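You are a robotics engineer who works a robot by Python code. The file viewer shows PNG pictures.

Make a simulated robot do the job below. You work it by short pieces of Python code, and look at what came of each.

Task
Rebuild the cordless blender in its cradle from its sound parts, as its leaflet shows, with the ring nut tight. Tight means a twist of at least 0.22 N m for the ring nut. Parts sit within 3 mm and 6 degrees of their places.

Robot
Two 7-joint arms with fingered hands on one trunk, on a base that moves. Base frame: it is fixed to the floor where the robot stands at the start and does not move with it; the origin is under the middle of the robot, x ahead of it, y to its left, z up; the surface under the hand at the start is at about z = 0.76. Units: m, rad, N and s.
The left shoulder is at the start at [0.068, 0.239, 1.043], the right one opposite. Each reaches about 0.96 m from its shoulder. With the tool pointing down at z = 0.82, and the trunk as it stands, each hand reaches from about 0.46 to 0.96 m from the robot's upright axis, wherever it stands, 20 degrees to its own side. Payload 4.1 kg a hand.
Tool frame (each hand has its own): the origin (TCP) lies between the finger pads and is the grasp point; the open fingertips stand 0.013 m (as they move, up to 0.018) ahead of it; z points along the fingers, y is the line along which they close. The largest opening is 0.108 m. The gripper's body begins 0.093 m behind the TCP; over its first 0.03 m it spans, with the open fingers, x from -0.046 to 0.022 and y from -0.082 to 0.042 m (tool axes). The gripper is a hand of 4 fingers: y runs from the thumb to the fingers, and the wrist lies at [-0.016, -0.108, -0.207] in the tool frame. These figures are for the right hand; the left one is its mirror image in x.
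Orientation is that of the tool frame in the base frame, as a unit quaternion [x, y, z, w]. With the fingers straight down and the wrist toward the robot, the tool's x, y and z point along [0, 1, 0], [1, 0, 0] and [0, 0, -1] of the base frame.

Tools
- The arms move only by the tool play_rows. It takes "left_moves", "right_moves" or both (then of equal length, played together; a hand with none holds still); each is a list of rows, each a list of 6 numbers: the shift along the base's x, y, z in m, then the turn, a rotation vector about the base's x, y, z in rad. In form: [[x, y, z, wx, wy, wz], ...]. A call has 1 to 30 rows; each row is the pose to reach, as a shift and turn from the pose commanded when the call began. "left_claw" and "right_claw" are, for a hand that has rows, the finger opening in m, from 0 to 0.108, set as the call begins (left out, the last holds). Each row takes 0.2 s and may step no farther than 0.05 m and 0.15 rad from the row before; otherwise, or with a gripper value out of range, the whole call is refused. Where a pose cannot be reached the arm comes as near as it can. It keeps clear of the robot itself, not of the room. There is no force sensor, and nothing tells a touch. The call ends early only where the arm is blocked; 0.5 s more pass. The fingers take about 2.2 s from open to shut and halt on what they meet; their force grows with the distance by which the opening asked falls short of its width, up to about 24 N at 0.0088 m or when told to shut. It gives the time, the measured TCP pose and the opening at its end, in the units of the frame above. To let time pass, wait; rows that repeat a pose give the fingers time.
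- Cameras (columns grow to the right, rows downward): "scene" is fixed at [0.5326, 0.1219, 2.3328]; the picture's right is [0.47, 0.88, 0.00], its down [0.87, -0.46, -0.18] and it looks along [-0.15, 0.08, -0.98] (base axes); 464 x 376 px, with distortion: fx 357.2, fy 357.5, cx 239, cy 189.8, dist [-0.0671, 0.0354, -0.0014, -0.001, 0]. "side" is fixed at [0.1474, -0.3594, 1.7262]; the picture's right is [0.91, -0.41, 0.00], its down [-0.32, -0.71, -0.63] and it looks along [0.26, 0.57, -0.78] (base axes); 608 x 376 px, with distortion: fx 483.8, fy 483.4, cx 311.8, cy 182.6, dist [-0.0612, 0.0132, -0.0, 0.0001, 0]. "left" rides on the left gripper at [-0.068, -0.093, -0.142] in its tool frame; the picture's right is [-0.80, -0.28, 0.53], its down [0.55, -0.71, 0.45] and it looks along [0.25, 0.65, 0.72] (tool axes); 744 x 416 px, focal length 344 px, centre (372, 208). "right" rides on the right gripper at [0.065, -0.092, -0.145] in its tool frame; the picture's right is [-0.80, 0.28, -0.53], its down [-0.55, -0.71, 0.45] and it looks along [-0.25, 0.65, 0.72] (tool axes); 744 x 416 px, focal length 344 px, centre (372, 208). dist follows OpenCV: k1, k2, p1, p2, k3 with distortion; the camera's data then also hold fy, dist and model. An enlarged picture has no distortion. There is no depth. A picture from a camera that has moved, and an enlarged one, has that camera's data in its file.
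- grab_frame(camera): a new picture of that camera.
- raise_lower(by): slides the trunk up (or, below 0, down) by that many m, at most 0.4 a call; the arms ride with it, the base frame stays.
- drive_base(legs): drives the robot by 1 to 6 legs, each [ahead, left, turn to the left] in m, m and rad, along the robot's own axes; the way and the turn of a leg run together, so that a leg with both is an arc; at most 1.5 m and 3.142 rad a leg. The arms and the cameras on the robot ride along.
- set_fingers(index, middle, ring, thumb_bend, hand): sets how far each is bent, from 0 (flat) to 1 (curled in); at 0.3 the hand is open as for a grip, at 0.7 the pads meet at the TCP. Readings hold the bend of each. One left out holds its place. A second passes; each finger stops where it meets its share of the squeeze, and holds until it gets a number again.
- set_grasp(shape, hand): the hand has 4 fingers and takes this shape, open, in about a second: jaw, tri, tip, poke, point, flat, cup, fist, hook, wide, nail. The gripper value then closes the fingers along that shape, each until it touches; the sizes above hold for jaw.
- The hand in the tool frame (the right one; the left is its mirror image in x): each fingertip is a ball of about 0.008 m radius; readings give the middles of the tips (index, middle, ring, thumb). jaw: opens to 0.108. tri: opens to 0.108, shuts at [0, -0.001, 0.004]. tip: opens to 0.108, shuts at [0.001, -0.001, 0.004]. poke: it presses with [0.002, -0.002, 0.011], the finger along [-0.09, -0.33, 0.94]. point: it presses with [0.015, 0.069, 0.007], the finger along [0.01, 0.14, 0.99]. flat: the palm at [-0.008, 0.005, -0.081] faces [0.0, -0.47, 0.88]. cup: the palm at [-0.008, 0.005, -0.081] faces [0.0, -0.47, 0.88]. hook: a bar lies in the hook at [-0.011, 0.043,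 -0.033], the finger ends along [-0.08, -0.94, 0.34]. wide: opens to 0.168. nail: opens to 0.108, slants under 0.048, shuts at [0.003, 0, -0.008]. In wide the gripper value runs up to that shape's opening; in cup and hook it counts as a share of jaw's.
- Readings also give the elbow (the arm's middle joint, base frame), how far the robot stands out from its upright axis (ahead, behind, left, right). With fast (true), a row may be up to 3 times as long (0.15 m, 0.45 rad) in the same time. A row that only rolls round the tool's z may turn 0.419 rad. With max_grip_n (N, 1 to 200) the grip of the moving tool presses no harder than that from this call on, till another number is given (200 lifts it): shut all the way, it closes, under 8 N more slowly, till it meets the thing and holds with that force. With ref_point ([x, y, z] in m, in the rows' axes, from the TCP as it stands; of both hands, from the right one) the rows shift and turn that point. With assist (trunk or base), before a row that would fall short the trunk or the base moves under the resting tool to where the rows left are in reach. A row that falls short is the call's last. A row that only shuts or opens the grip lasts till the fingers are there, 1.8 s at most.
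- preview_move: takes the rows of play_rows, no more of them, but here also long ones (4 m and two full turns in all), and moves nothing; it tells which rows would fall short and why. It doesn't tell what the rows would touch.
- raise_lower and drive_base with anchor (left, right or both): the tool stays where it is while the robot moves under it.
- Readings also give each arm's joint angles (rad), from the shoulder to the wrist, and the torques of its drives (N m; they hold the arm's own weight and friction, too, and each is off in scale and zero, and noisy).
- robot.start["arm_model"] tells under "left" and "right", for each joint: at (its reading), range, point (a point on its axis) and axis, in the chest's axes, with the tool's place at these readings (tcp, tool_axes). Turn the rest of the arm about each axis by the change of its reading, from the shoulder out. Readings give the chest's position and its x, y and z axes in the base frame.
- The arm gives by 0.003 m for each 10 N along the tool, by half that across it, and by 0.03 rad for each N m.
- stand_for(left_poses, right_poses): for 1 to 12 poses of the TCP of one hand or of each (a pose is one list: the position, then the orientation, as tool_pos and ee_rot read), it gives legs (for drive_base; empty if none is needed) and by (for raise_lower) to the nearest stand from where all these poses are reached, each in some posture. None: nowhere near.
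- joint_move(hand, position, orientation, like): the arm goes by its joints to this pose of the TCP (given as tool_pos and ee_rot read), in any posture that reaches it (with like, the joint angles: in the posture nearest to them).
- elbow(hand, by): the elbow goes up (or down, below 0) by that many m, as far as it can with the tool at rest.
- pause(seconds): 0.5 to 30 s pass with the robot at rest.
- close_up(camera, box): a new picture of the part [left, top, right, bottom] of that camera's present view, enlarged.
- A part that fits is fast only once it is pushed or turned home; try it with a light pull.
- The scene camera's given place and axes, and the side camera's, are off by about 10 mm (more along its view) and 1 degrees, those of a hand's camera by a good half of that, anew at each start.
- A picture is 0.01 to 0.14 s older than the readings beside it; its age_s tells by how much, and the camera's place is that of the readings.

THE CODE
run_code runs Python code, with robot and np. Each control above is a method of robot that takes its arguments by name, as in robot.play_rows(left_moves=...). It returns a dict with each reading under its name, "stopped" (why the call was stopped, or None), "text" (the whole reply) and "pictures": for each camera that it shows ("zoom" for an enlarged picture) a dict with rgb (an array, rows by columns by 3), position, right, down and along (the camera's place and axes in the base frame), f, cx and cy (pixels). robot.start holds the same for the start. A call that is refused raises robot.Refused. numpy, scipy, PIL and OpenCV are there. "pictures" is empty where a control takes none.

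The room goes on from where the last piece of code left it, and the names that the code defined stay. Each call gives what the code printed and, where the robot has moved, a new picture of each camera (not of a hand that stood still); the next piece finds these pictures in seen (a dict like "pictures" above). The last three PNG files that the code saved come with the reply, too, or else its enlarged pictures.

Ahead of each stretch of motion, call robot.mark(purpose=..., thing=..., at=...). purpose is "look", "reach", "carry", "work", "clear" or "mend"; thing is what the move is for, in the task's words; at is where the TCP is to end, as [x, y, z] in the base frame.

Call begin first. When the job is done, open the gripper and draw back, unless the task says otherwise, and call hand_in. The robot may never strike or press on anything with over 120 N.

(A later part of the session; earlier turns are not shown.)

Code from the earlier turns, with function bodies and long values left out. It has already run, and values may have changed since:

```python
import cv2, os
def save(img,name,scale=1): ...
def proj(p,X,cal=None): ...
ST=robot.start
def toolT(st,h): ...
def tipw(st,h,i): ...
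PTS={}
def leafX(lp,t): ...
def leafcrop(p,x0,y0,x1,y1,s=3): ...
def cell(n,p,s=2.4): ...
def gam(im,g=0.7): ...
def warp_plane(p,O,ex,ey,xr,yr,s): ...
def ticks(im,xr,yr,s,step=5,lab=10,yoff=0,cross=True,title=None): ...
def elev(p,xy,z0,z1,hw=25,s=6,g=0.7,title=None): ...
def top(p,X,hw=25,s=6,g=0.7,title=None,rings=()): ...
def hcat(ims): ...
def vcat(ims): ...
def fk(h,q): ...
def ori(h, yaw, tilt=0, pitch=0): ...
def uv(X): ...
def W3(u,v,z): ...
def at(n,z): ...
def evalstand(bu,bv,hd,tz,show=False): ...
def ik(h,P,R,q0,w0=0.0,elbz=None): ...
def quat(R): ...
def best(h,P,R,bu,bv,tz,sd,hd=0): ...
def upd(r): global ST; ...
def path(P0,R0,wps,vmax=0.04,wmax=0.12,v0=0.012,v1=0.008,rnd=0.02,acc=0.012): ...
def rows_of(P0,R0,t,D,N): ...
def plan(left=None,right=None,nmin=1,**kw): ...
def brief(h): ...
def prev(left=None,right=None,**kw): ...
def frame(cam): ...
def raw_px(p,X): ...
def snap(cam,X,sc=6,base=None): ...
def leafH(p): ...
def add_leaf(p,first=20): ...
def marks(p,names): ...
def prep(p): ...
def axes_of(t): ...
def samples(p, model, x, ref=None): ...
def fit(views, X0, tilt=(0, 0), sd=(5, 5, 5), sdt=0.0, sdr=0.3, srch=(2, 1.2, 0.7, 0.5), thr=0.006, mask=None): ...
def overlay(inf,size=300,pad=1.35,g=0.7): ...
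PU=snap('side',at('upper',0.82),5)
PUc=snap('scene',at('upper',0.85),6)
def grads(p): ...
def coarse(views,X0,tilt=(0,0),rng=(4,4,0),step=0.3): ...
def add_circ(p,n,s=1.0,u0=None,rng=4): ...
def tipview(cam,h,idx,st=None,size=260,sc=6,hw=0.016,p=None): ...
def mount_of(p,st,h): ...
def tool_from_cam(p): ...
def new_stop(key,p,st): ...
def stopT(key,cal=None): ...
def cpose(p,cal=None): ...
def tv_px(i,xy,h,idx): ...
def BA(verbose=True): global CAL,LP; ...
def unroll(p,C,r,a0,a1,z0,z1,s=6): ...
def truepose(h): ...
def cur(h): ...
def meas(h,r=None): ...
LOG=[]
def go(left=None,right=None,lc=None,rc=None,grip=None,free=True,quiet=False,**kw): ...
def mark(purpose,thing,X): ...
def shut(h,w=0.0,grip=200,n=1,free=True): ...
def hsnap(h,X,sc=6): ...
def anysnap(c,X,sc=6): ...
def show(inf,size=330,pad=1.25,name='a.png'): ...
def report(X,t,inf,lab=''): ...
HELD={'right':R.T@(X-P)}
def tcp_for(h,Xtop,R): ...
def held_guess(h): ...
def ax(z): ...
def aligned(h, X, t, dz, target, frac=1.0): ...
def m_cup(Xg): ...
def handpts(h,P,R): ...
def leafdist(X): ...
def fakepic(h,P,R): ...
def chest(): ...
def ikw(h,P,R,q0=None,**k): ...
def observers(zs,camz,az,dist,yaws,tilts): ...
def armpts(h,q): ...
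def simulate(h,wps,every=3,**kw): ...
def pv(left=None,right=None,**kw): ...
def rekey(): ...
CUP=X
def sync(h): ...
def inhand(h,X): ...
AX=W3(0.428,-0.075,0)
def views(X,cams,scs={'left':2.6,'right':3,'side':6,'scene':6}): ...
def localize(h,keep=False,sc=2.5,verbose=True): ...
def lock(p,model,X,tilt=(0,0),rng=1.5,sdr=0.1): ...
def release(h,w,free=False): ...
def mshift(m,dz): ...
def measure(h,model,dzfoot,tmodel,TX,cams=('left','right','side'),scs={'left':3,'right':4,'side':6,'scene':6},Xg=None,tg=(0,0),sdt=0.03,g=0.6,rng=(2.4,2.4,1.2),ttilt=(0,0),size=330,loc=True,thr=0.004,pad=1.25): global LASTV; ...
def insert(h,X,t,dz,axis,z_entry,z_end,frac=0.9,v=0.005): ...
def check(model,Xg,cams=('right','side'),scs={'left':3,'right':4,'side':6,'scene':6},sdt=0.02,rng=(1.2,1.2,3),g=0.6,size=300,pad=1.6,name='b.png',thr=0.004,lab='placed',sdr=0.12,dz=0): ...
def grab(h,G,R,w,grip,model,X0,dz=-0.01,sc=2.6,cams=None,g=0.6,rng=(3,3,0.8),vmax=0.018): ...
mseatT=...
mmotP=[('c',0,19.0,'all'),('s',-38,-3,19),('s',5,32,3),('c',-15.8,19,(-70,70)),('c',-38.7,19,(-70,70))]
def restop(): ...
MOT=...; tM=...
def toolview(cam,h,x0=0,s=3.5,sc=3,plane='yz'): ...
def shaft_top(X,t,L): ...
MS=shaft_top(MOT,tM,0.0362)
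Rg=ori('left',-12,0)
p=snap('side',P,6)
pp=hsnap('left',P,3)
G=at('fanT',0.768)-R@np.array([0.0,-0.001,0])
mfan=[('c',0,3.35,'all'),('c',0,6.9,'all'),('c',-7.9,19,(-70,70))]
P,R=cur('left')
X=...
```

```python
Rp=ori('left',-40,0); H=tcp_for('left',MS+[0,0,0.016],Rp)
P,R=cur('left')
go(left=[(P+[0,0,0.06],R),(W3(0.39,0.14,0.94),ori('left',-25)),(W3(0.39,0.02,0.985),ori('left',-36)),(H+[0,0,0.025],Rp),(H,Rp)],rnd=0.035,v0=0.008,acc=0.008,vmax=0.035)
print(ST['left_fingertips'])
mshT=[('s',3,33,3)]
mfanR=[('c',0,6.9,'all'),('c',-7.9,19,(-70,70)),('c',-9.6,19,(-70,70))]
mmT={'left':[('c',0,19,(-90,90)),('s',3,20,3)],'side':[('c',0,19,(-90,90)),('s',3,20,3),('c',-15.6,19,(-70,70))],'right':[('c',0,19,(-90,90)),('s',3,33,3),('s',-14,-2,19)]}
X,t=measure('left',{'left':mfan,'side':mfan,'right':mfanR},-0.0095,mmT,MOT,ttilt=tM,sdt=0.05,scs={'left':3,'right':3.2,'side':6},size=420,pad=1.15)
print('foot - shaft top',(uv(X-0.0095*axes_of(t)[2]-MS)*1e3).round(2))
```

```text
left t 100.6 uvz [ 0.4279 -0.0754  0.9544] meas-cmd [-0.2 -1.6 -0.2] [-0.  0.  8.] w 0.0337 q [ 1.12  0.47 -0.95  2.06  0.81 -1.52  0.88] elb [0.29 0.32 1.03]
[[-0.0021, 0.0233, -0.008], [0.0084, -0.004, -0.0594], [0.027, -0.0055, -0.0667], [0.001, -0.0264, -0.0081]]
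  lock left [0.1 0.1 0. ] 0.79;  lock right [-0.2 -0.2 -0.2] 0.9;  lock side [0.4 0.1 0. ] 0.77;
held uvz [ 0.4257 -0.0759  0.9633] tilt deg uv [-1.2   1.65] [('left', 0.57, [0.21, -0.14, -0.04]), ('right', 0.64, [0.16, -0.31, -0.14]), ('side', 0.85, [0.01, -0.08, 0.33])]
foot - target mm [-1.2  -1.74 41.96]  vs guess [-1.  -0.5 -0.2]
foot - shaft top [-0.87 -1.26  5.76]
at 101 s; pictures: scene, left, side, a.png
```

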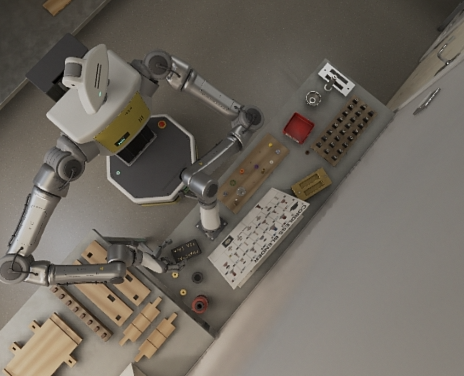

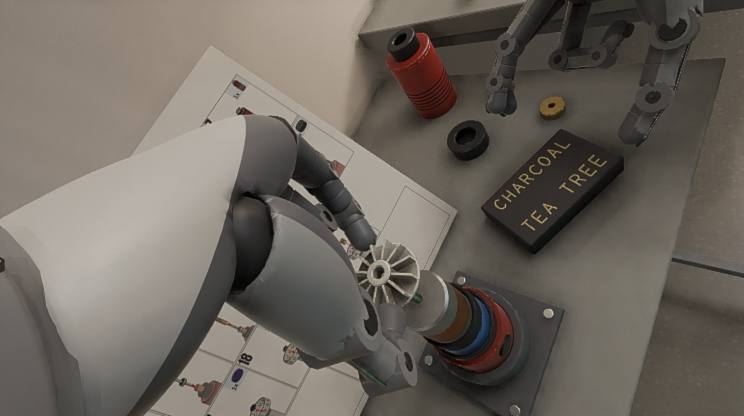

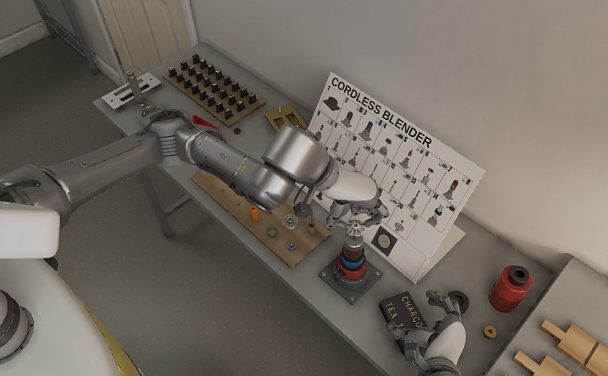

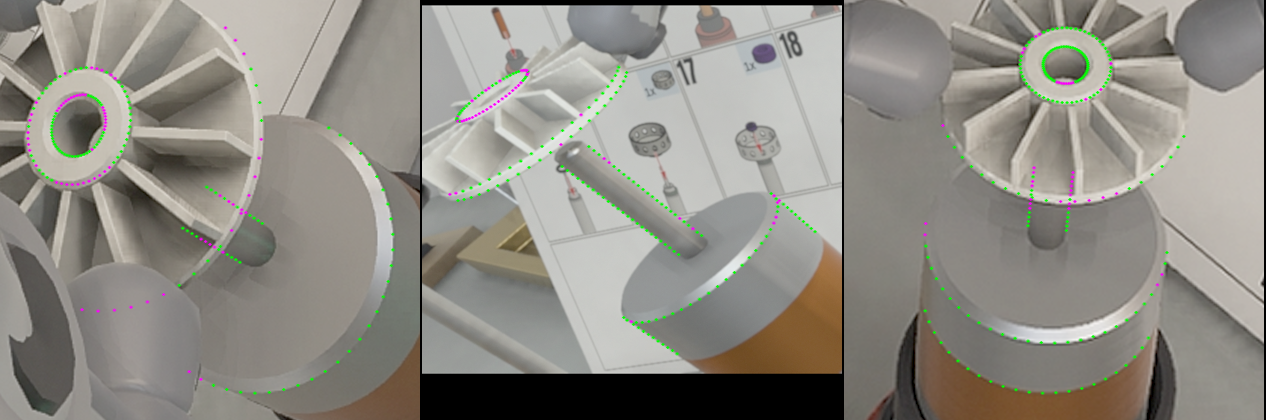

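```python
insert('left',X,t,-0.0095,MS,MS[2]+0.002,MS[2]-0.005,frac=0.4,v=0.003)
X,t=measure('left',{'left':mfan,'side':mfan,'right':mfanR},-0.0095,mmT,MOT,ttilt=tM,sdt=0.05,scs={'left':3,'right':3.2,'side':6},size=330,pad=1.15)
print('foot - shaft top',(uv(X-0.0095*axes_of(t)[2]-MS)*1e3).round(2))
```

```text
left t 101.7 uvz [ 0.4288 -0.0741  0.9436] meas-cmd [1.6 1.4 0.2] [ -5.  -3. -10.] w 0.0338 q [ 1.12  0.48 -0.97  2.05  0.82 -1.5   0.87] elb [0.29 0.32 1.02]
  lock left [0.1 0.4 0.1] 0.59;  lock right [-0.1 -0.2 -0.1] 0.86;  lock side [0.5 0.1 0. ] 0.78;
held uvz [ 0.4278 -0.0739  0.9531] tilt deg uv [-1.54 -2.22] [('left', 0.64, [0.16, 0.25, 0.15]), ('right', 0.51, [-0.22, 0.23, -0.09]), ('side', 0.74, [-0.03, -0.19, 0.02])]
foot - target mm [ 1.02  0.93 31.76]  vs guess [-0.5 -0.2 -0.5]
foot - shaft top [ 1.35  1.41 -4.43]
at 102 s; pictures: scene, left, side, a.png
```

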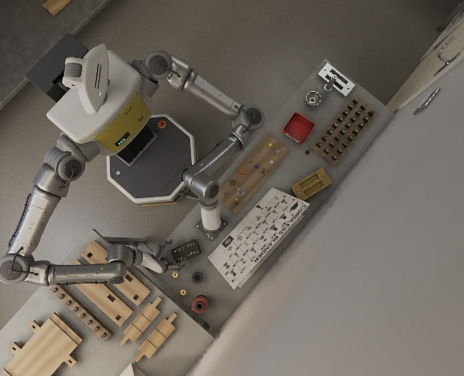

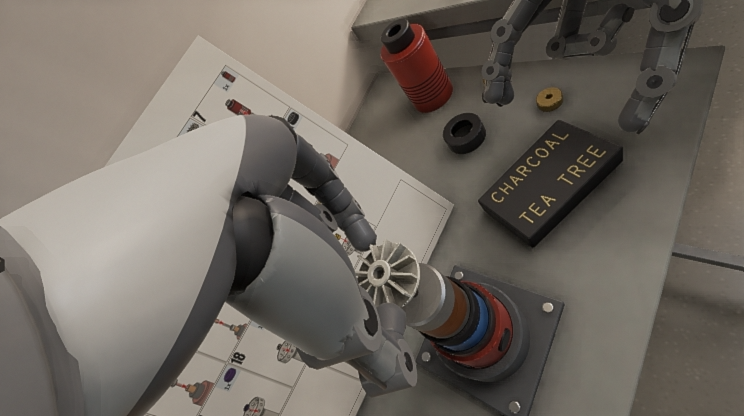

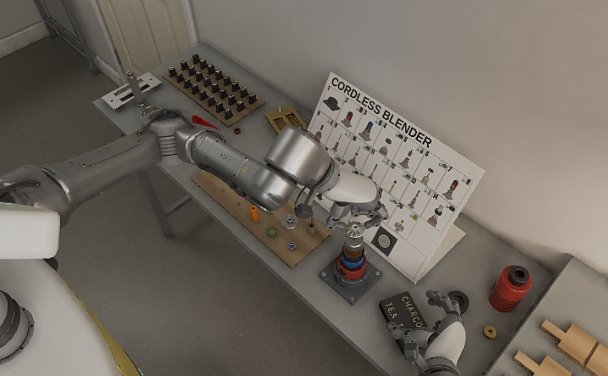

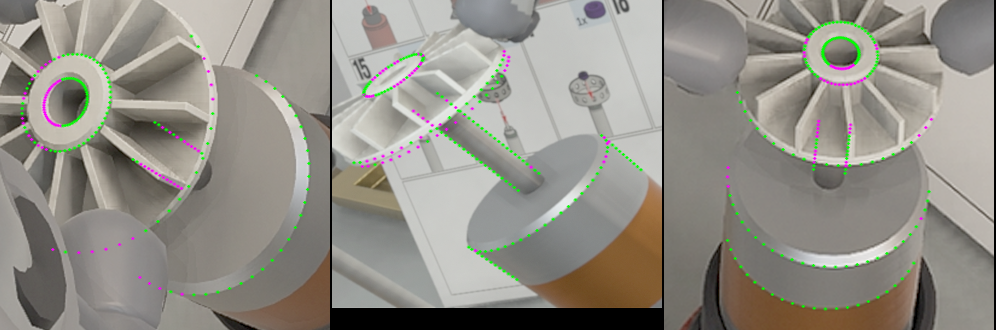

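```python
vs=views(MS,['left','right','side'],{'left':6,'right':6,'side':6})
def crop(p,X,n=380,z=1.0,g=0.7):
    u=proj(p,X)[0]; M=np.array([[z,0,n/2-u[0]*z],[0,z,n/2-u[1]*z]]); return gam(cv2.warpAffine(p['rgb'],M,(n,n),flags=cv2.INTER_CUBIC),g)
save(hcat([crop(vs['left'],X,380,1.3),crop(vs['right'],MS,380,1.0),crop(vs['side'],X,380,3)]),'a.png')
```

```text
at 102 s; pictures: a.png
```

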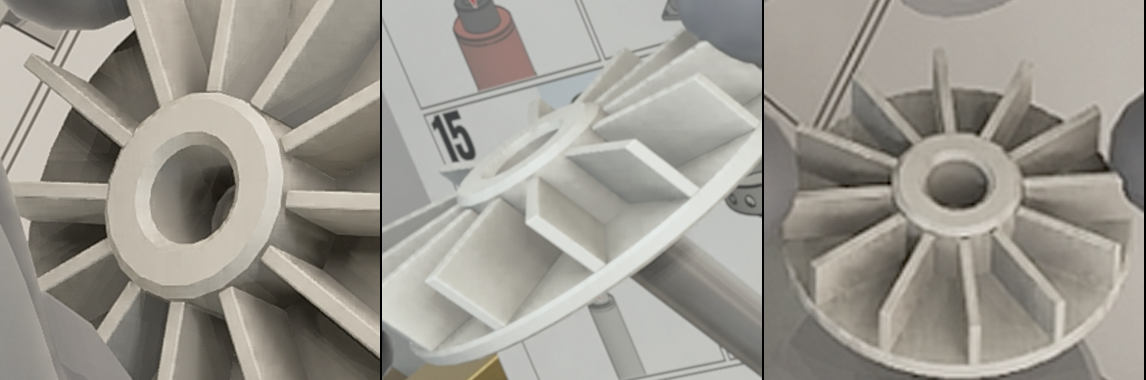

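```python
P,R=cur('left')
go(left=[(P+W3(-0.0005,-0.0005,-0.0295),R)],vmax=0.007,v0=0.003,v1=0.002,acc=0.003,free=False)
pl=localize('right'); pl=localize('left')
X,t=check({'left':mfan,'side':mfan,'right':mfanR},MOT+[0,0,0.012],cams=('left','right','side'),scs={'left':3,'right':4,'side':6},size=330,pad=2.2,name='a.png',rng=(2,2,2))
```

```text
left t 103.4 uvz [ 0.4283 -0.0746  0.9141] meas-cmd [0.1 0.9 0.4] [-5. -3. -9.] w 0.0329 q [ 1.07  0.48 -1.01  2.04  0.76 -1.46  0.87] elb [0.28 0.32 1.  ]
localize right 136 d uvz mm [-1.5  0.1 -0.4] [-1.   0.8 -0.7] rms 0.19
localize left 33 d uvz mm [-0.2  0.5 -0.1] [-1.7  0.6 -0.8] rms 0.33
placed uvz [ 0.4268 -0.0747  0.9226] tilt deg uv [0.09 0.83] [('left', 0.69, [0.12, 0.07, -0.05]), ('right', 0.71, [0.3, -0.59, -0.25]), ('side', 0.7, [0.28, 0.02, 0.22])]
at 103 s; pictures: scene, left, side, a.png
```

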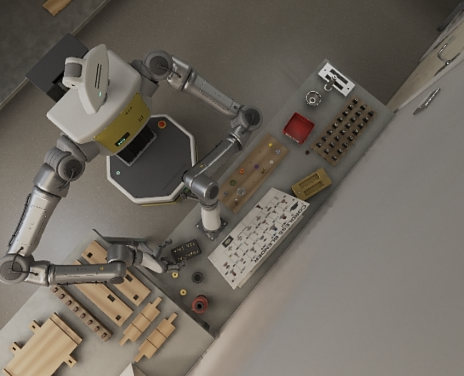

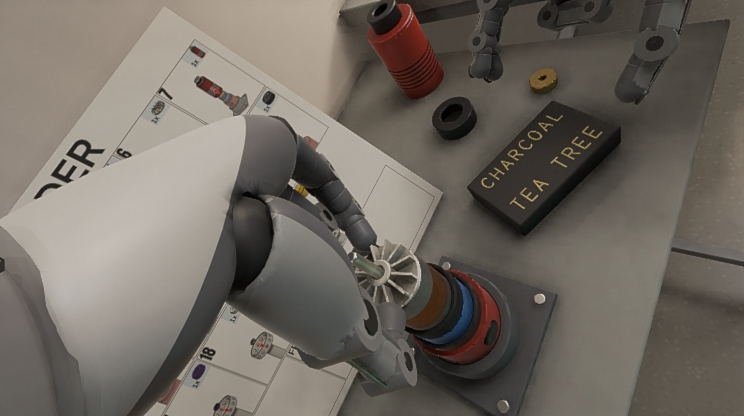

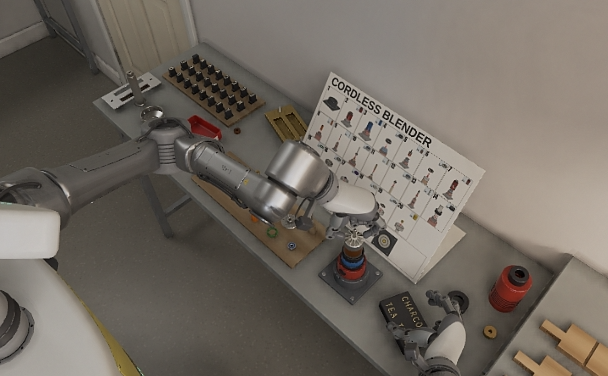

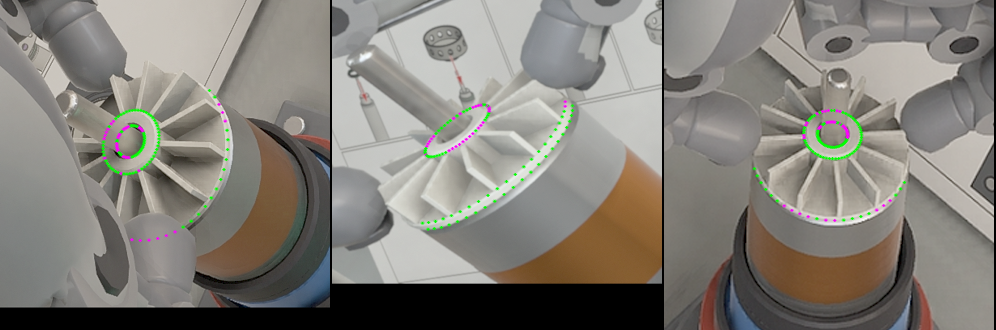

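```python
for yaw,tilt,pos in [(-50,0,(0.36,0.16,0.95)),(-60,0,(0.38,0.15,0.97)),(-40,25,(0.38,0.15,0.92)),(-30,40,(0.38,0.13,0.90)),(-45,25,(0.40,0.14,0.92))]:
    P=W3(*pos); R=ori('left',yaw,tilt); q,e,m,_=ikw('left',P,R,w0=0.3)
    print(yaw,tilt,pos,proj(fakepic('left',P,R),np.array([ax(z) for z in (0.83,0.88,0.96)])).round(0).tolist(),round(e,3),q.round(1))
mup=[('c',0,9.6,'all'),('c',0,18.3,'all'),('c',-18,18.8,(-80,80)),('s',-110,-24,30),('c',-116,29.9,(-60,60))]
vv=[(PU,mup),(PUc,mup[:2])]
X,t,inf=fit(vv,PTS['upper'],sd=(2,2,2),srch=(1.5,1,0.6,0.5),sdr=0.3); report(X,t,inf,'upper'); PTS['upperT']=X
save(hcat([overlay(inf[0],450,1.1),elev(PU,X,0.70,0.91,35,2.2)]),'a.png')
wr=[(W3(0.50,-0.31,0.95),ori('right',-10,28)),(at('upperT',0.965),ori('right',-5,0)),(at('upperT',0.915),ori('right',-5,0))]
simulate('right',wr,every=4); pv(right=wr)
```

```text
-50 0 (0.36, 0.16, 0.95) [[447.0, 100.0], [429.0, 68.0], [390.0, -0.0]] 0.0 [ 0.8  1.1 -0.7  2.4  1.2 -1.2  0.5]
-60 0 (0.38, 0.15, 0.97) [[435.0, 129.0], [416.0, 100.0], [378.0, 42.0]] 0.0 [ 0.8  1.1 -0.6  2.3  1.4 -1.3  0.3]
-40 25 (0.38, 0.15, 0.92) [[464.0, 138.0], [467.0, 98.0], [473.0, 12.0]] 0.0 [ 0.6  1.  -0.5  2.2  1.4 -1.2  0.5]
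-30 40 (0.38, 0.13, 0.9) [[469.0, 174.0], [485.0, 134.0], [519.0, 49.0]] 0.0 [ 0.4  0.9 -0.4  2.2  1.4 -1.1  0.6]
-45 25 (0.4, 0.14, 0.92) [[460.0, 145.0], [462.0, 106.0], [468.0, 19.0]] 0.0 [ 0.7  0.9 -0.5  2.1  1.5 -1.3  0.4]
upper uvz [ 0.6111 -0.3518  0.8764] tilt deg uv [-0. -0.] [('side', 0.86, [-0.15, 0.6, -0.3, 0.01, -0.15]), ('scene', 0.75, [0.27, 0.27])]
3 [ 0.483 -0.299  0.937] leaf 0.113 e 0.0 q [ 1.   1.5 -1.1  1.8 -1.7  0.6 -2.1] elbow [ 0.09 -0.6   1.17] fore [ 0.39 -0.46  1.11] wrist [ 0.35 -0.4   1.1 ]
7 [ 0.587 -0.343  0.962] leaf 0.131 e 0.0 q [ 1.3  1.2 -1.2  1.4 -1.8  1.  -2.5] elbow [ 0.19 -0.54  1.18] fore [ 0.5  -0.43  1.18] wrist [ 0.47 -0.37  1.17]
11 [ 0.611 -0.352  0.915] leaf 0.141 e 0.0 q [ 1.3  1.1 -1.3  1.3 -1.9  0.9 -2.5] elbow [ 0.21 -0.51  1.17] fore [ 0.53 -0.41  1.14] wrist [ 0.5  -0.36  1.12]
12 rows: ['every row is in reach']
at 103 s; pictures: scene, side, a.png
```

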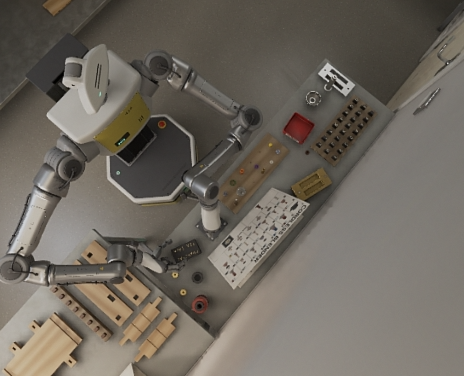

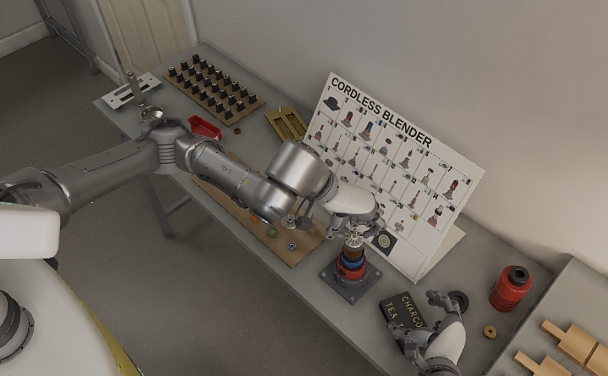

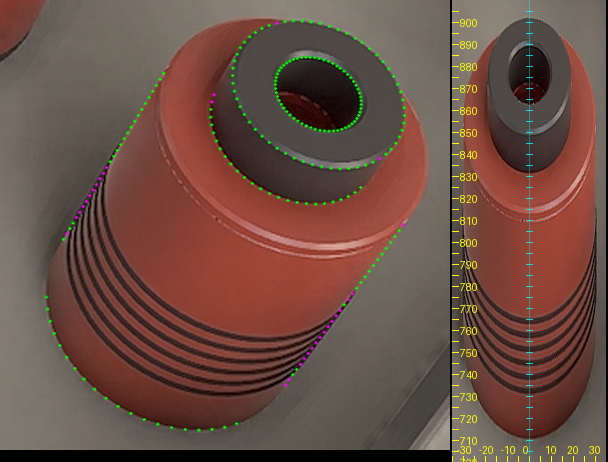

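```python
mark('clear','fan',ax(0.97))
release('left',0.048)
P,R=cur('left'); OBL=(W3(0.37,0.17,0.92),ori('left',-30,35))
wl=[(P+[0,0,0.06],R),(W3(0.385,0.05,0.975),ori('left',-36,15)),OBL]
mark('reach','upper housing',at('upperT',0.848))
go(left=wl,right=wr,rc=0.08,rnd=0.03)
pl=localize('left',keep=True); pl=localize('right')
mup=[('c',0,9.5,'all'),('c',0,18.8,'all'),('c',-18,18.6,(-80,80)),('s',-60,-26,30),('c',-116,29.8,(-60,60))]
X,t=check(mup,PTS['upperT'],cams=('right','side'),scs={'right':2,'side':5},dz=-0.05,rng=(3,3,0),sdt=0,name='a.png',pad=1.2,size=350); PTS['upperT2']=X
MOT,tM=check(mmotP[1:],MOT,cams=('left','side'),scs={'left':3,'side':5},name=None,rng=(2,2,0),lab='motor')
SEAT,tS=check(mseatT[1:]+[('c',-14.5,22.4,(-70,70))],ax(0.8705),cams=('left','side'),name='b.png',rng=(2,2,1),sdt=0,lab='seat')
```

```text
left t 104.8 uvz [ 0.4283 -0.0746  0.9141] meas-cmd [0.5 0.8 0.4] [-5. -3. -9.] w 0.0489 q [ 1.07  0.47 -1.01  2.04  0.76 -1.46  0.87] elb [0.28 0.32 1.01]
left t 108.2 uvz [0.3704 0.1705 0.9206] meas-cmd [0.4 0.5 0.7] [ 3. -7. -2.] w 0.0488 q [ 0.45  1.01 -0.34  2.26  1.44 -1.13  0.64] elb [0.08 0.54 0.97]
right t 108.2 uvz [ 0.611  -0.3512  0.9138] meas-cmd [-0.   0.6 -1.3] [3. 5. 1.] w 0.0802 q [ 1.39  1.17 -1.44  1.29 -1.78  0.85 -2.5 ] elb [ 0.21 -0.51  1.2 ]
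localize left 139 d uvz mm [0.4 0.  0.4] [-2.  -1.1 -0.1] rms 0.16
no leaflet
placed uvz [ 0.6138 -0.3515  0.8724] tilt deg uv [0. 0.] [('right', 0.77, [-0.07, 0.49, 0.27, 0.56, -0.29]), ('side', 0.72, [-0.09, 0.17, 0.05, 0.13, 0.21])]
motor uvz [ 0.4274 -0.0745  0.9125] tilt deg uv [-0.08 -0.21] [('left', 0.79, [0.05, 0.01, -0.05, 0.11]), ('side', 0.74, [0.12, 0.27, 0.06, -0.24])]
seat uvz [ 0.4278 -0.0749  0.8705] tilt deg uv [-0.  0.] [('left', 0.84, [0.19, -0.14, -0.2]), ('side', 0.91, [-0.03, -0.06, -0.06])]
at 108 s; pictures: scene, right, left, side, a.png, b.png
```

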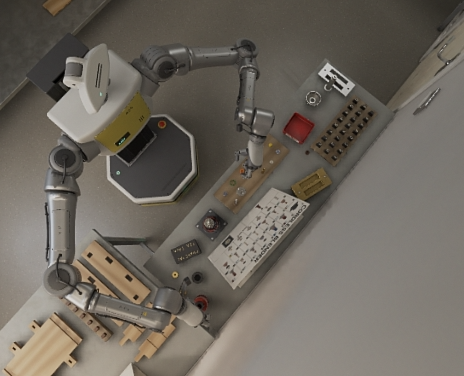

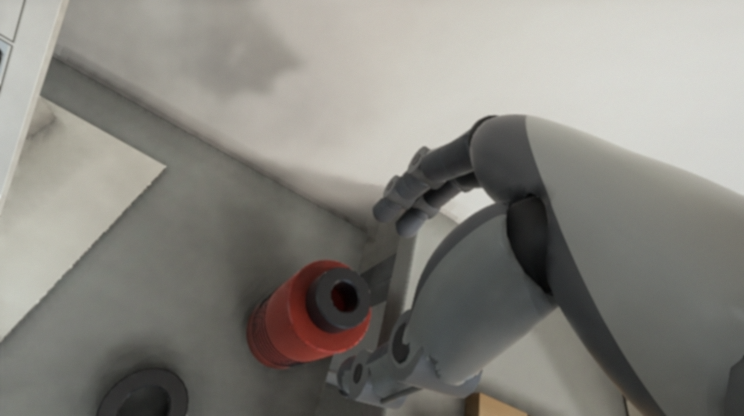

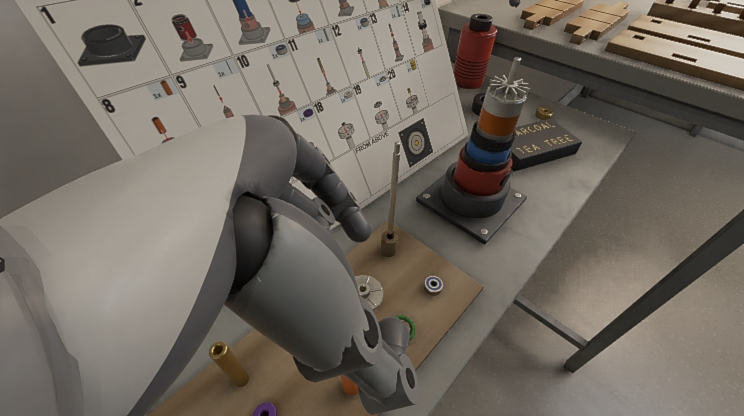

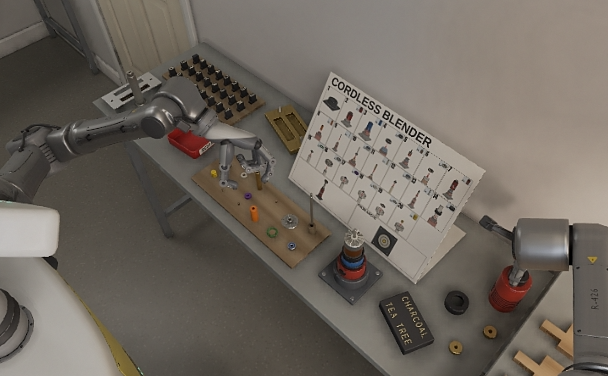

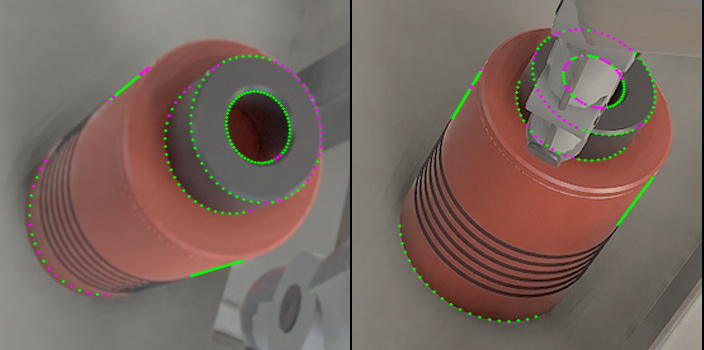

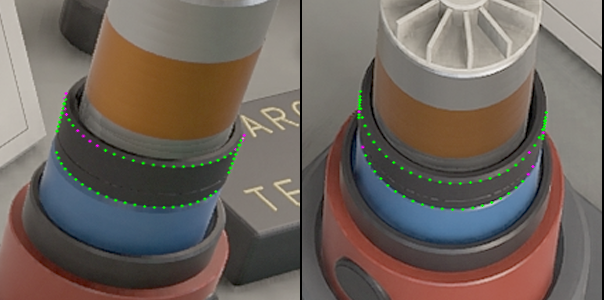

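```python
def check(model,Xg,cams=('right','side'),scs={'left':3,'right':4,'side':6,'scene':6},sdt=0.02,rng=(1.2,1.2,3),g=0.6,size=300,pad=1.6,name='b.png',thr=0.004,lab='placed',sdr=0.12,dz=0,tg=(0,0)):
    vs=views(Xg+[0,0,dz],cams,scs); get=lambda m,c: m[c] if isinstance(m,dict) else m; vv=[(vs[c],get(model,c)) for c in cams]
    X,t,inf=fit(vv,coarse(vv,Xg,tg,rng=rng,step=0.4),tilt=tg,sd=(2,2,2 if rng[2]>0 else 0.02),sdt=sdt,srch=(1.2,0.8,0.5,0.4),sdr=sdr,thr=thr); report(X,t,inf,lab)
    if name: save(hcat([overlay(i,size,pad,g) for i in inf]),name)
    global LASTV; LASTV=vs
    return X,t
X,t=check(mup,PTS['upperT'],cams=('right',),scs={'right':2,'side':5},dz=-0.05,rng=(3,3,0),sdt=0,name=None); PTS['upperT2']=X
R=ori('right',-5); G=X.copy(); G[2]=0.848; G-=R@np.array([-0.0005,0.0005,0])
X,t=grab('right',G,R,0.078,20,mup,X,dz=-0.05,sc=1.8,rng=(3,3,0))
```

```text
placed uvz [ 0.6121 -0.35    0.8764] tilt deg uv [-0.  0.] [('right', 0.81, [-0.27, 0.18, -0.08, 0.01, -0.09])]
right t 109.8 uvz [ 0.6118 -0.3495  0.8486] meas-cmd [ 0.3 -0.2  1.3] [-3. -3.  0.] w 0.0784 q [ 1.31  1.11 -1.46  1.26 -1.86  0.76 -2.44] elb [ 0.22 -0.5   1.17]
right t 111.3 uvz [ 0.6119 -0.3496  0.8489] meas-cmd [ 0.4 -0.1  1.1] [-1. -2.  0.] w 0.0562 q [ 1.31  1.11 -1.46  1.26 -1.86  0.76 -2.44] elb [ 0.22 -0.5   1.17]
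[[0.0091, 0.0309, 0.0048], [-0.009, 0.0338, 0.004], [-0.0276, -0.0075, -0.0601], [-0.003, -0.0401, 0.003]]
gripped uvz [ 0.6086 -0.3512  0.8764] tilt deg uv [-0.4   0.17] [('right', 0.52, [-0.19, 0.22, -0.18, -0.01, 0.35]), ('side', 0.34, [-0.32, 0.01, 0.07, 0.05, -0.18])]
in hand [-0.002  -0.003  -0.0275]
at 111 s; pictures: scene, right, side, b.png
```

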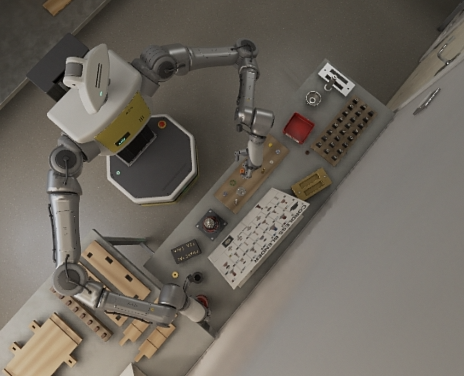

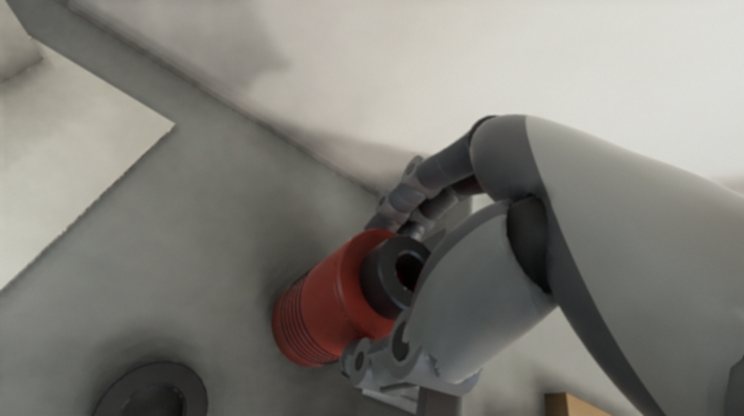

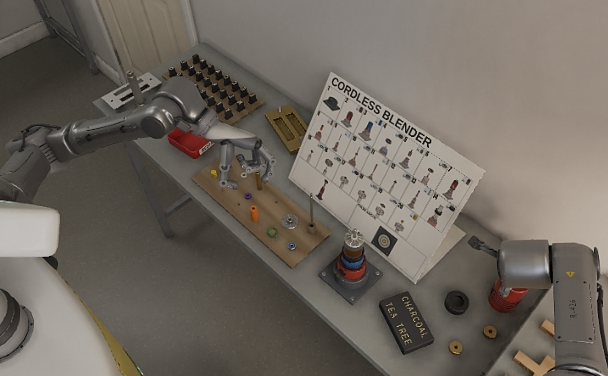

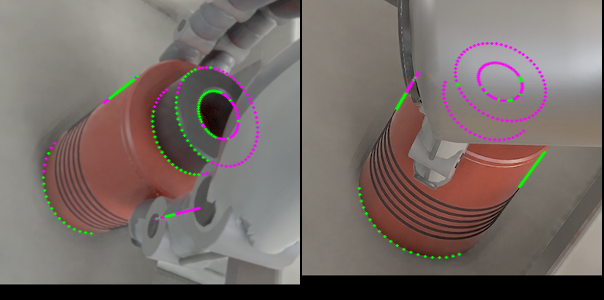

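```python
Rp=ori('right',10); LU=0.1174; H=tcp_for('right',ax(0.929+LU),Rp)
mark('carry','upper housing',tcp_for('right',ax(0.831+LU),Rp))
P,R=cur('right')
w=[(P+[0,0,0.08],R),(W3(0.53,-0.28,1.03),ori('right',0)),(W3(0.44,-0.14,1.07),Rp),(H+[0,0,0.04],Rp),(H,Rp)]
go(right=w,rnd=0.03,vmax=0.035)
pl=localize('left'); pl=localize('right')
mupS=[('s',-112,-26,30),('c',-116,29.9,(-75,75))]
mupT=[('s',-12,-2,22.8),('c',-14.5,22.4,(-70,70)),('c',-39.5,26.1,(-70,70))]
X,t=measure('right',{'left':mupS+[('c',-18,18.6,(-80,80))],'right':mup,'side':mupS},-LU,mupT,SEAT,scs={'left':2,'right':1.6,'side':4},loc=False,sdt=0.02,size=420,pad=1.1)
```

```text
right t 115.9 uvz [ 0.4275 -0.072   1.0199] meas-cmd [-3.3  0.5  1. ] [-4. -3. -4.] w 0.0492 q [ 1.72  0.99 -1.39  1.95 -1.89  1.25 -1.88] elb [ 0.25 -0.43  1.28]
localize left 138 d uvz mm [0.3 0.4 0.2] [-2.3 -0.7  0.1] rms 0.16
localize right 155 d uvz mm [-0.3 -0.7 -0.5] [-1.7 -0.2 -0.9] rms 0.15
  lock left [ 0.3 -0.7 -0. ] 0.98;  lock right [0.1 0.2 0. ] 0.73;  lock side [0.  0.1 0. ] 0.97;
held uvz [ 0.4261 -0.0741  1.046 ] tilt deg uv [ 0.4  -0.63] [('left', 0.41, [-0.05, -0.16, -0.0]), ('right', 0.44, [0.04, -0.13, -0.29, -0.65, 0.13]), ('side', 0.71, [0.21, -0.13])]
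foot - target mm [-2.56  2.08 58.05]  vs guess [ 1.5  0.9 -0.9]
at 116 s; pictures: scene, right, side, a.png
```

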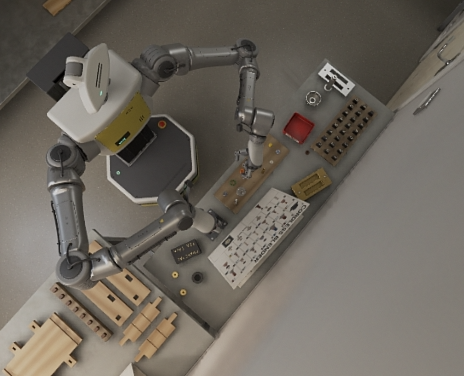

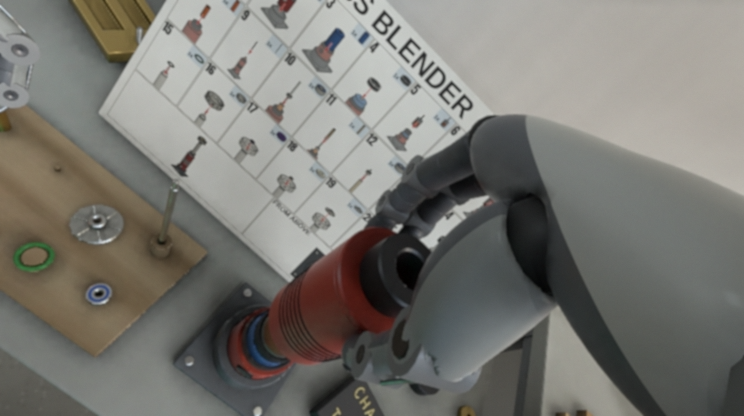

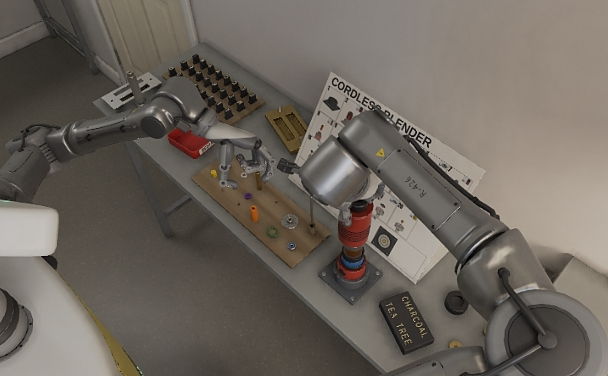

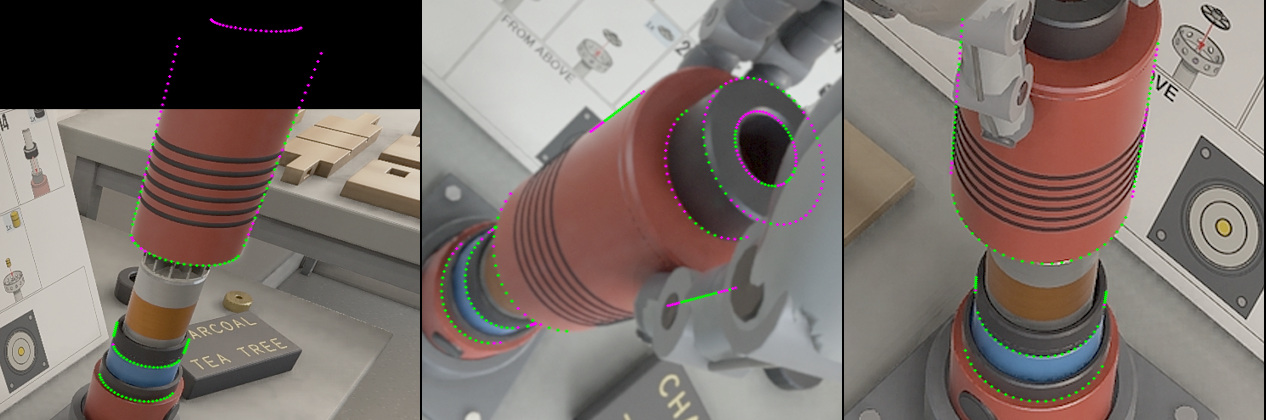

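```python
insert('right',X,t,-LU,SEAT,0.9255,0.877,frac=0.8,v=0.012)
mupT=[('c',-14.5,22.4,(-60,60)),('c',-29.9,23.5,(-70,70)),('c',-39.5,26.1,(-70,70))]
X,t=measure('right',{'left':mupS+[('c',-18,18.6,(-80,80))],'right':mup,'side':mupS},-LU,mupT,SEAT,scs={'left':2,'right':1.8,'side':4.5},loc=True,sdt=0.02,size=420,pad=1.1)
```

```text
right t 118.2 uvz [ 0.4296 -0.0733  0.9683] meas-cmd [ 2.1 -1.3 -0.9] [ 1.  1. -1.] w 0.0491 q [ 1.65  0.96 -1.43  1.96 -2.01  1.22 -1.83] elb [ 0.26 -0.43  1.25]
  lock left [ 0.3 -0.5  0. ] 0.89;  lock right [-0.1  0.2  0. ] 0.7;  lock side [0.2 0.2 0. ] 0.85;
held uvz [ 0.4296 -0.0757  0.9953] tilt deg uv [-0.18  0.02] [('left', 0.75, [0.26, 0.09, -0.2]), ('right', 0.6, [-0.3, 0.17, -0.24, 0.27, 0.28]), ('side', 0.64, [0.22, 0.11])]
foot - target mm [ 2.13 -0.84  7.42]  vs guess [ 0.9  0.9 -0.4]
at 118 s; pictures: scene, right, side, a.png
```

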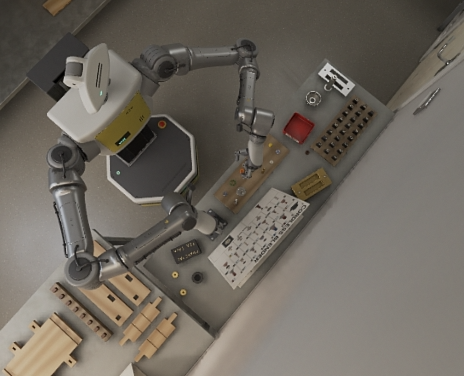

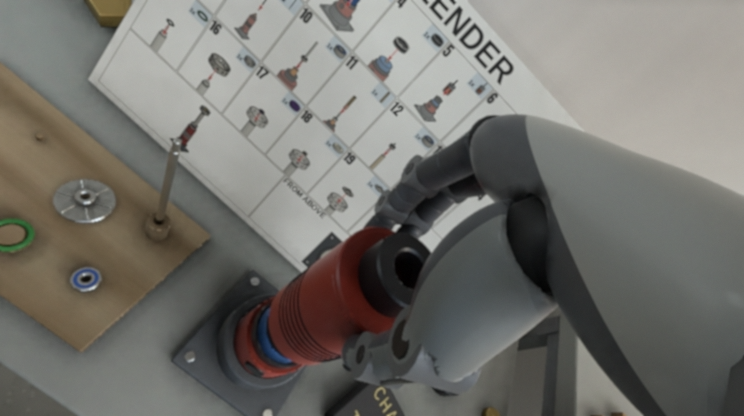

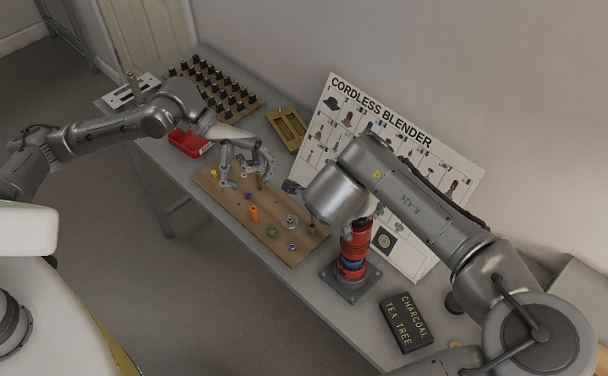

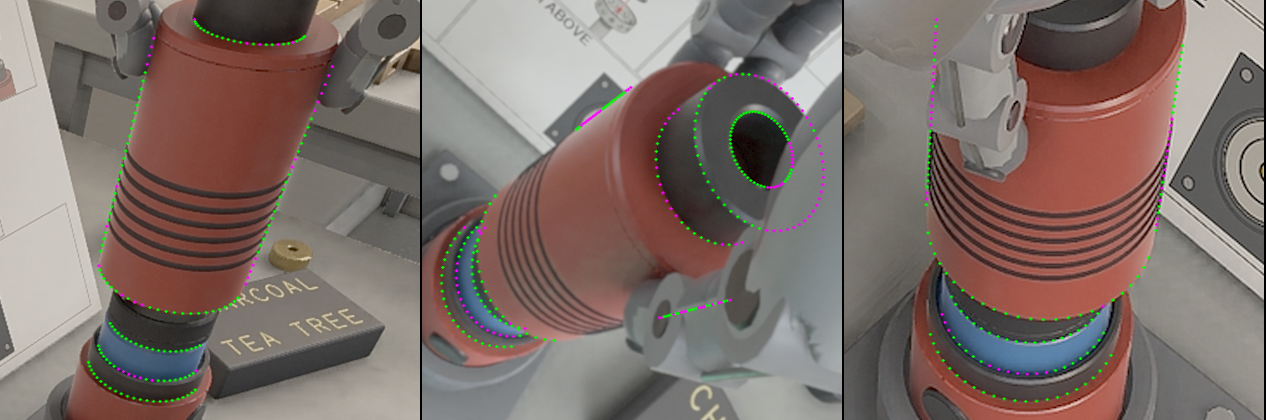

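```python
tgt=SEAT+0.25*(X-LU*axes_of(t)[2]-SEAT)
insert('right',X,t,-LU,tgt,0.8745,0.846,frac=0.5,v=0.006)
mcT=[('c',-10,26.1,(-70,70)),('c',-11.5,30.0,(-60,60)),('s',-36,-14,30)]
X,t=measure('right',{'left':mupS+[('c',-18,18.6,(-80,80))],'right':mup,'side':mupS},-LU,mcT,CUP,scs={'left':2,'right':1.8,'side':4.5},loc=True,sdt=0.02,size=420,pad=1.1)
```

```text
right t 120.1 uvz [ 0.4281 -0.0727  0.9364] meas-cmd [ 2.1 -1.4 -1. ] [-0. -1. -0.] w 0.0491 q [ 1.6   0.93 -1.45  1.97 -2.08  1.21 -1.79] elb [ 0.27 -0.42  1.24]
  lock left [ 0.2 -0.6  0.2] 0.63;  lock right [-0.   0.3  0.2] 0.7;  lock side [0.  0.5 0. ] 0.84;
held uvz [ 0.4283 -0.0761  0.9626] tilt deg uv [-0.05 -0.08] [('left', 0.71, [-0.45, 0.19, -0.24]), ('right', 0.59, [-0.27, 0.27, -0.19, 0.28, 0.29]), ('side', 0.59, [0.06, -0.04])]
foot - target mm [ 0.43 -0.94  4.23]  vs guess [ 1.2  0.7 -0.8]
at 120 s; pictures: scene, right, side, a.png
```

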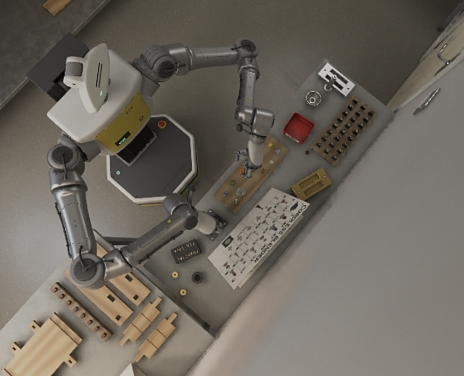

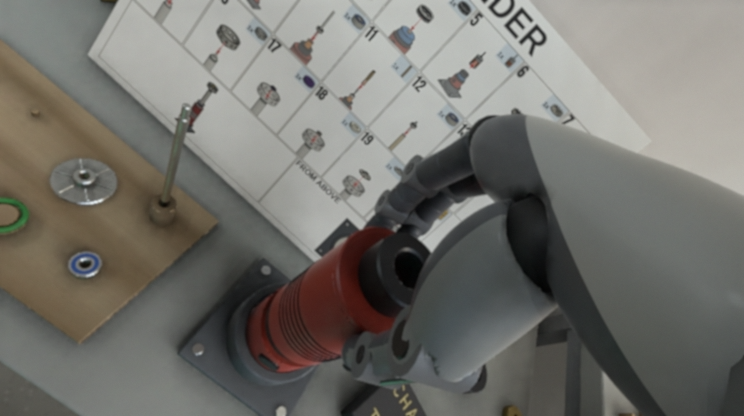

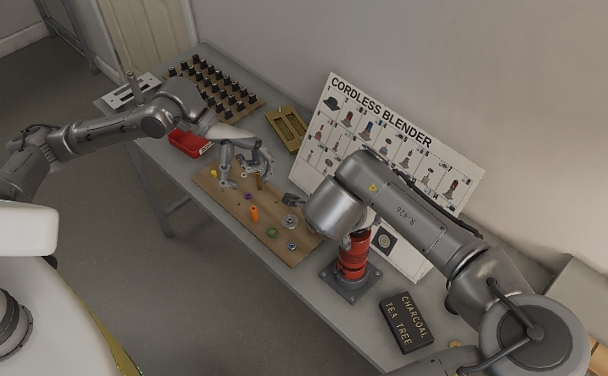

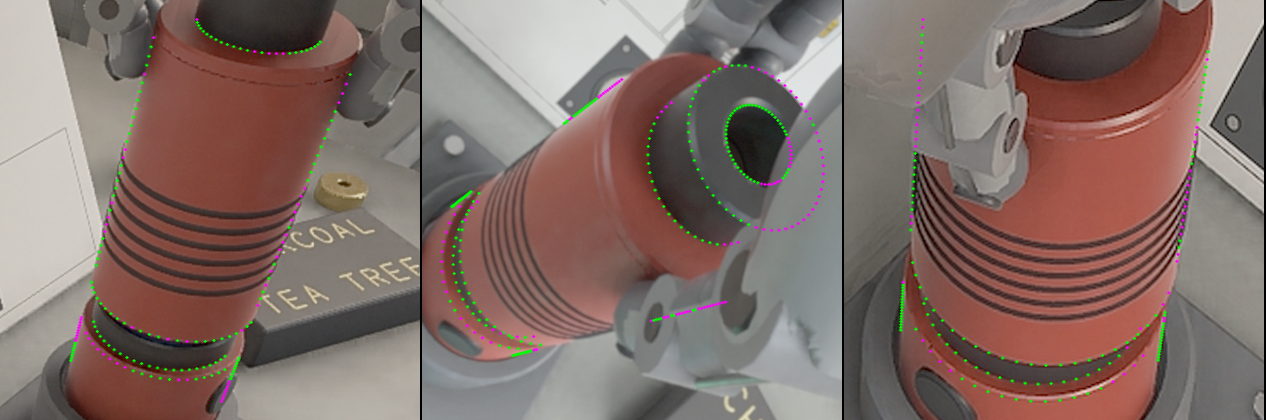

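```python
insert('right',X,t,-LU,CUP,0.8425,0.8295,frac=0.0,v=0.003)
pl=localize('left')
X,t=check({'left':mupS+[('c',-18,18.6,(-80,80))],'right':mup,'side':mupS},ax(0.831+LU),cams=('left','right','side'),scs={'left':2,'right':1.8,'side':4.5},dz=-0.06,rng=(1,1,8),name=None)
p=hsnap('left',ax(0.835),6); save(hcat([gam(p['rgb'][:,150:600]),elev(p,AX,0.80,0.87,35,6)]),'a.png'); print(LOG[-3][4],LOG[-1][4])
```

```text
right t 121.8 uvz [ 0.4277 -0.0717  0.9206] meas-cmd [ 2.9 -1.4  0.1] [ 1. -0. -0.] w 0.0488 q [ 1.6   0.92 -1.48  1.97 -2.1   1.19 -1.76] elb [ 0.27 -0.42  1.23]
localize left 136 d uvz mm [-0.  -0.2  0. ] [-0.9 -0.4  0.1] rms 0.16
placed uvz [ 0.428  -0.0739  0.949 ] tilt deg uv [-0.39  0.33] [('left', 0.51, [-0.2, -0.07, -0.24]), ('right', 0.55, [-0.35, 0.11, -0.24, 0.12, 0.12]), ('side', 0.61, [0.3, 0.15])]
[18.32  5.65  9.39 -3.17  0.09 -0.41 -0.12] [16.96  5.42  7.54 -1.9   0.21 -0.15 -0.22]
at 122 s; pictures: scene, right, side, a.png
```

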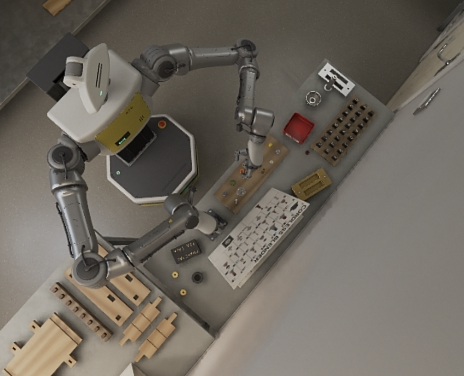

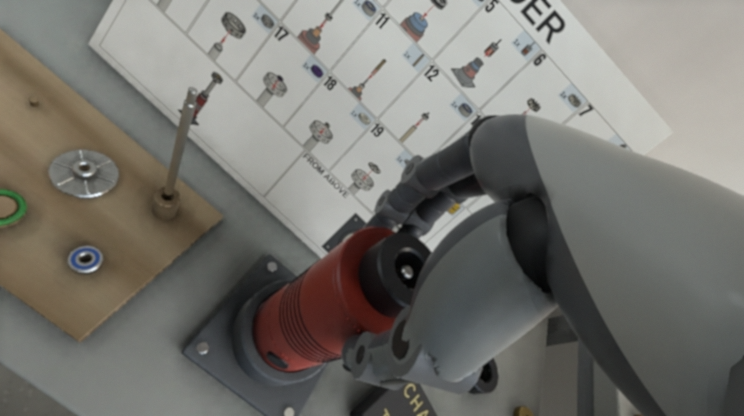

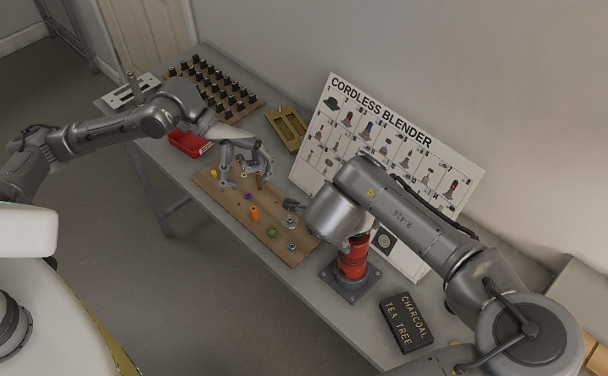

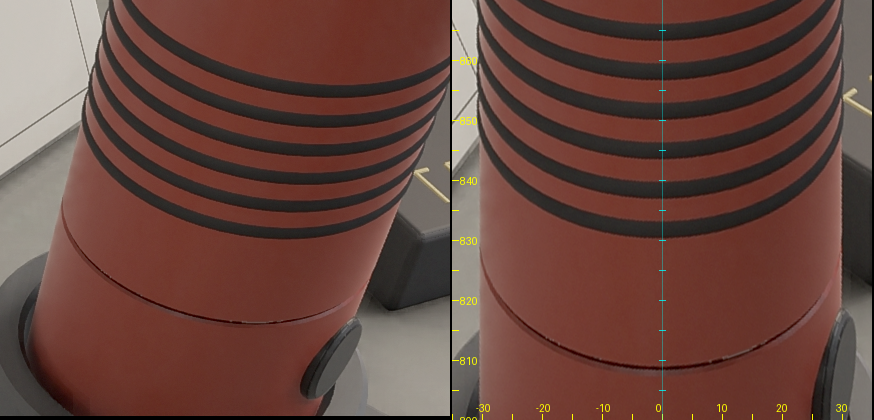

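```python
P,R=cur('right'); mark('work','upper housing (push home, light pull)',P)
p0=hsnap('left',ax(0.835),6)
go(right=[(P-[0,0,0.004],R)],nmin=3,free=False); print(LOG[-1][4])
localize('left'); p1=hsnap('left',ax(0.835),6)
go(right=[(P+[0,0,0.0045],R)],nmin=3,free=False); print(LOG[-1][4])
localize('left'); p2=hsnap('left',ax(0.835),6)
save(hcat([elev(q,AX,0.77,0.85,35,5) for q in (p0,p1,p2)]),'a.png')
```

```text
right t 122.9 uvz [ 0.4277 -0.0717  0.9166] meas-cmd [ 3.6 -0.5  3.7] [ 2. -1.  0.] w 0.0494 q [ 1.59  0.92 -1.48  1.96 -2.1   1.18 -1.77] elb [ 0.27 -0.42  1.23]
[14.99  5.2   5.66 -3.    0.35 -0.3  -0.14]
localize left 137 d uvz mm [ 0.  -0.3  0. ] [-0.9 -0.5  0.1] rms 0.16
right t 124.0 uvz [ 0.4277 -0.0717  0.9251] meas-cmd [ 4.  -2.3 -3. ] [ 1. -1. -1.] w 0.0486 q [ 1.6   0.92 -1.48  1.97 -2.1   1.19 -1.77] elb [ 0.28 -0.42  1.23]
[20.88  6.03 11.84 -3.45  0.   -0.59 -0.11]
localize left 136 d uvz mm [-0.1 -0.3 -0.1] [-0.7  0.2 -1.2] rms 0.16
at 124 s; pictures: scene, side, a.png
```

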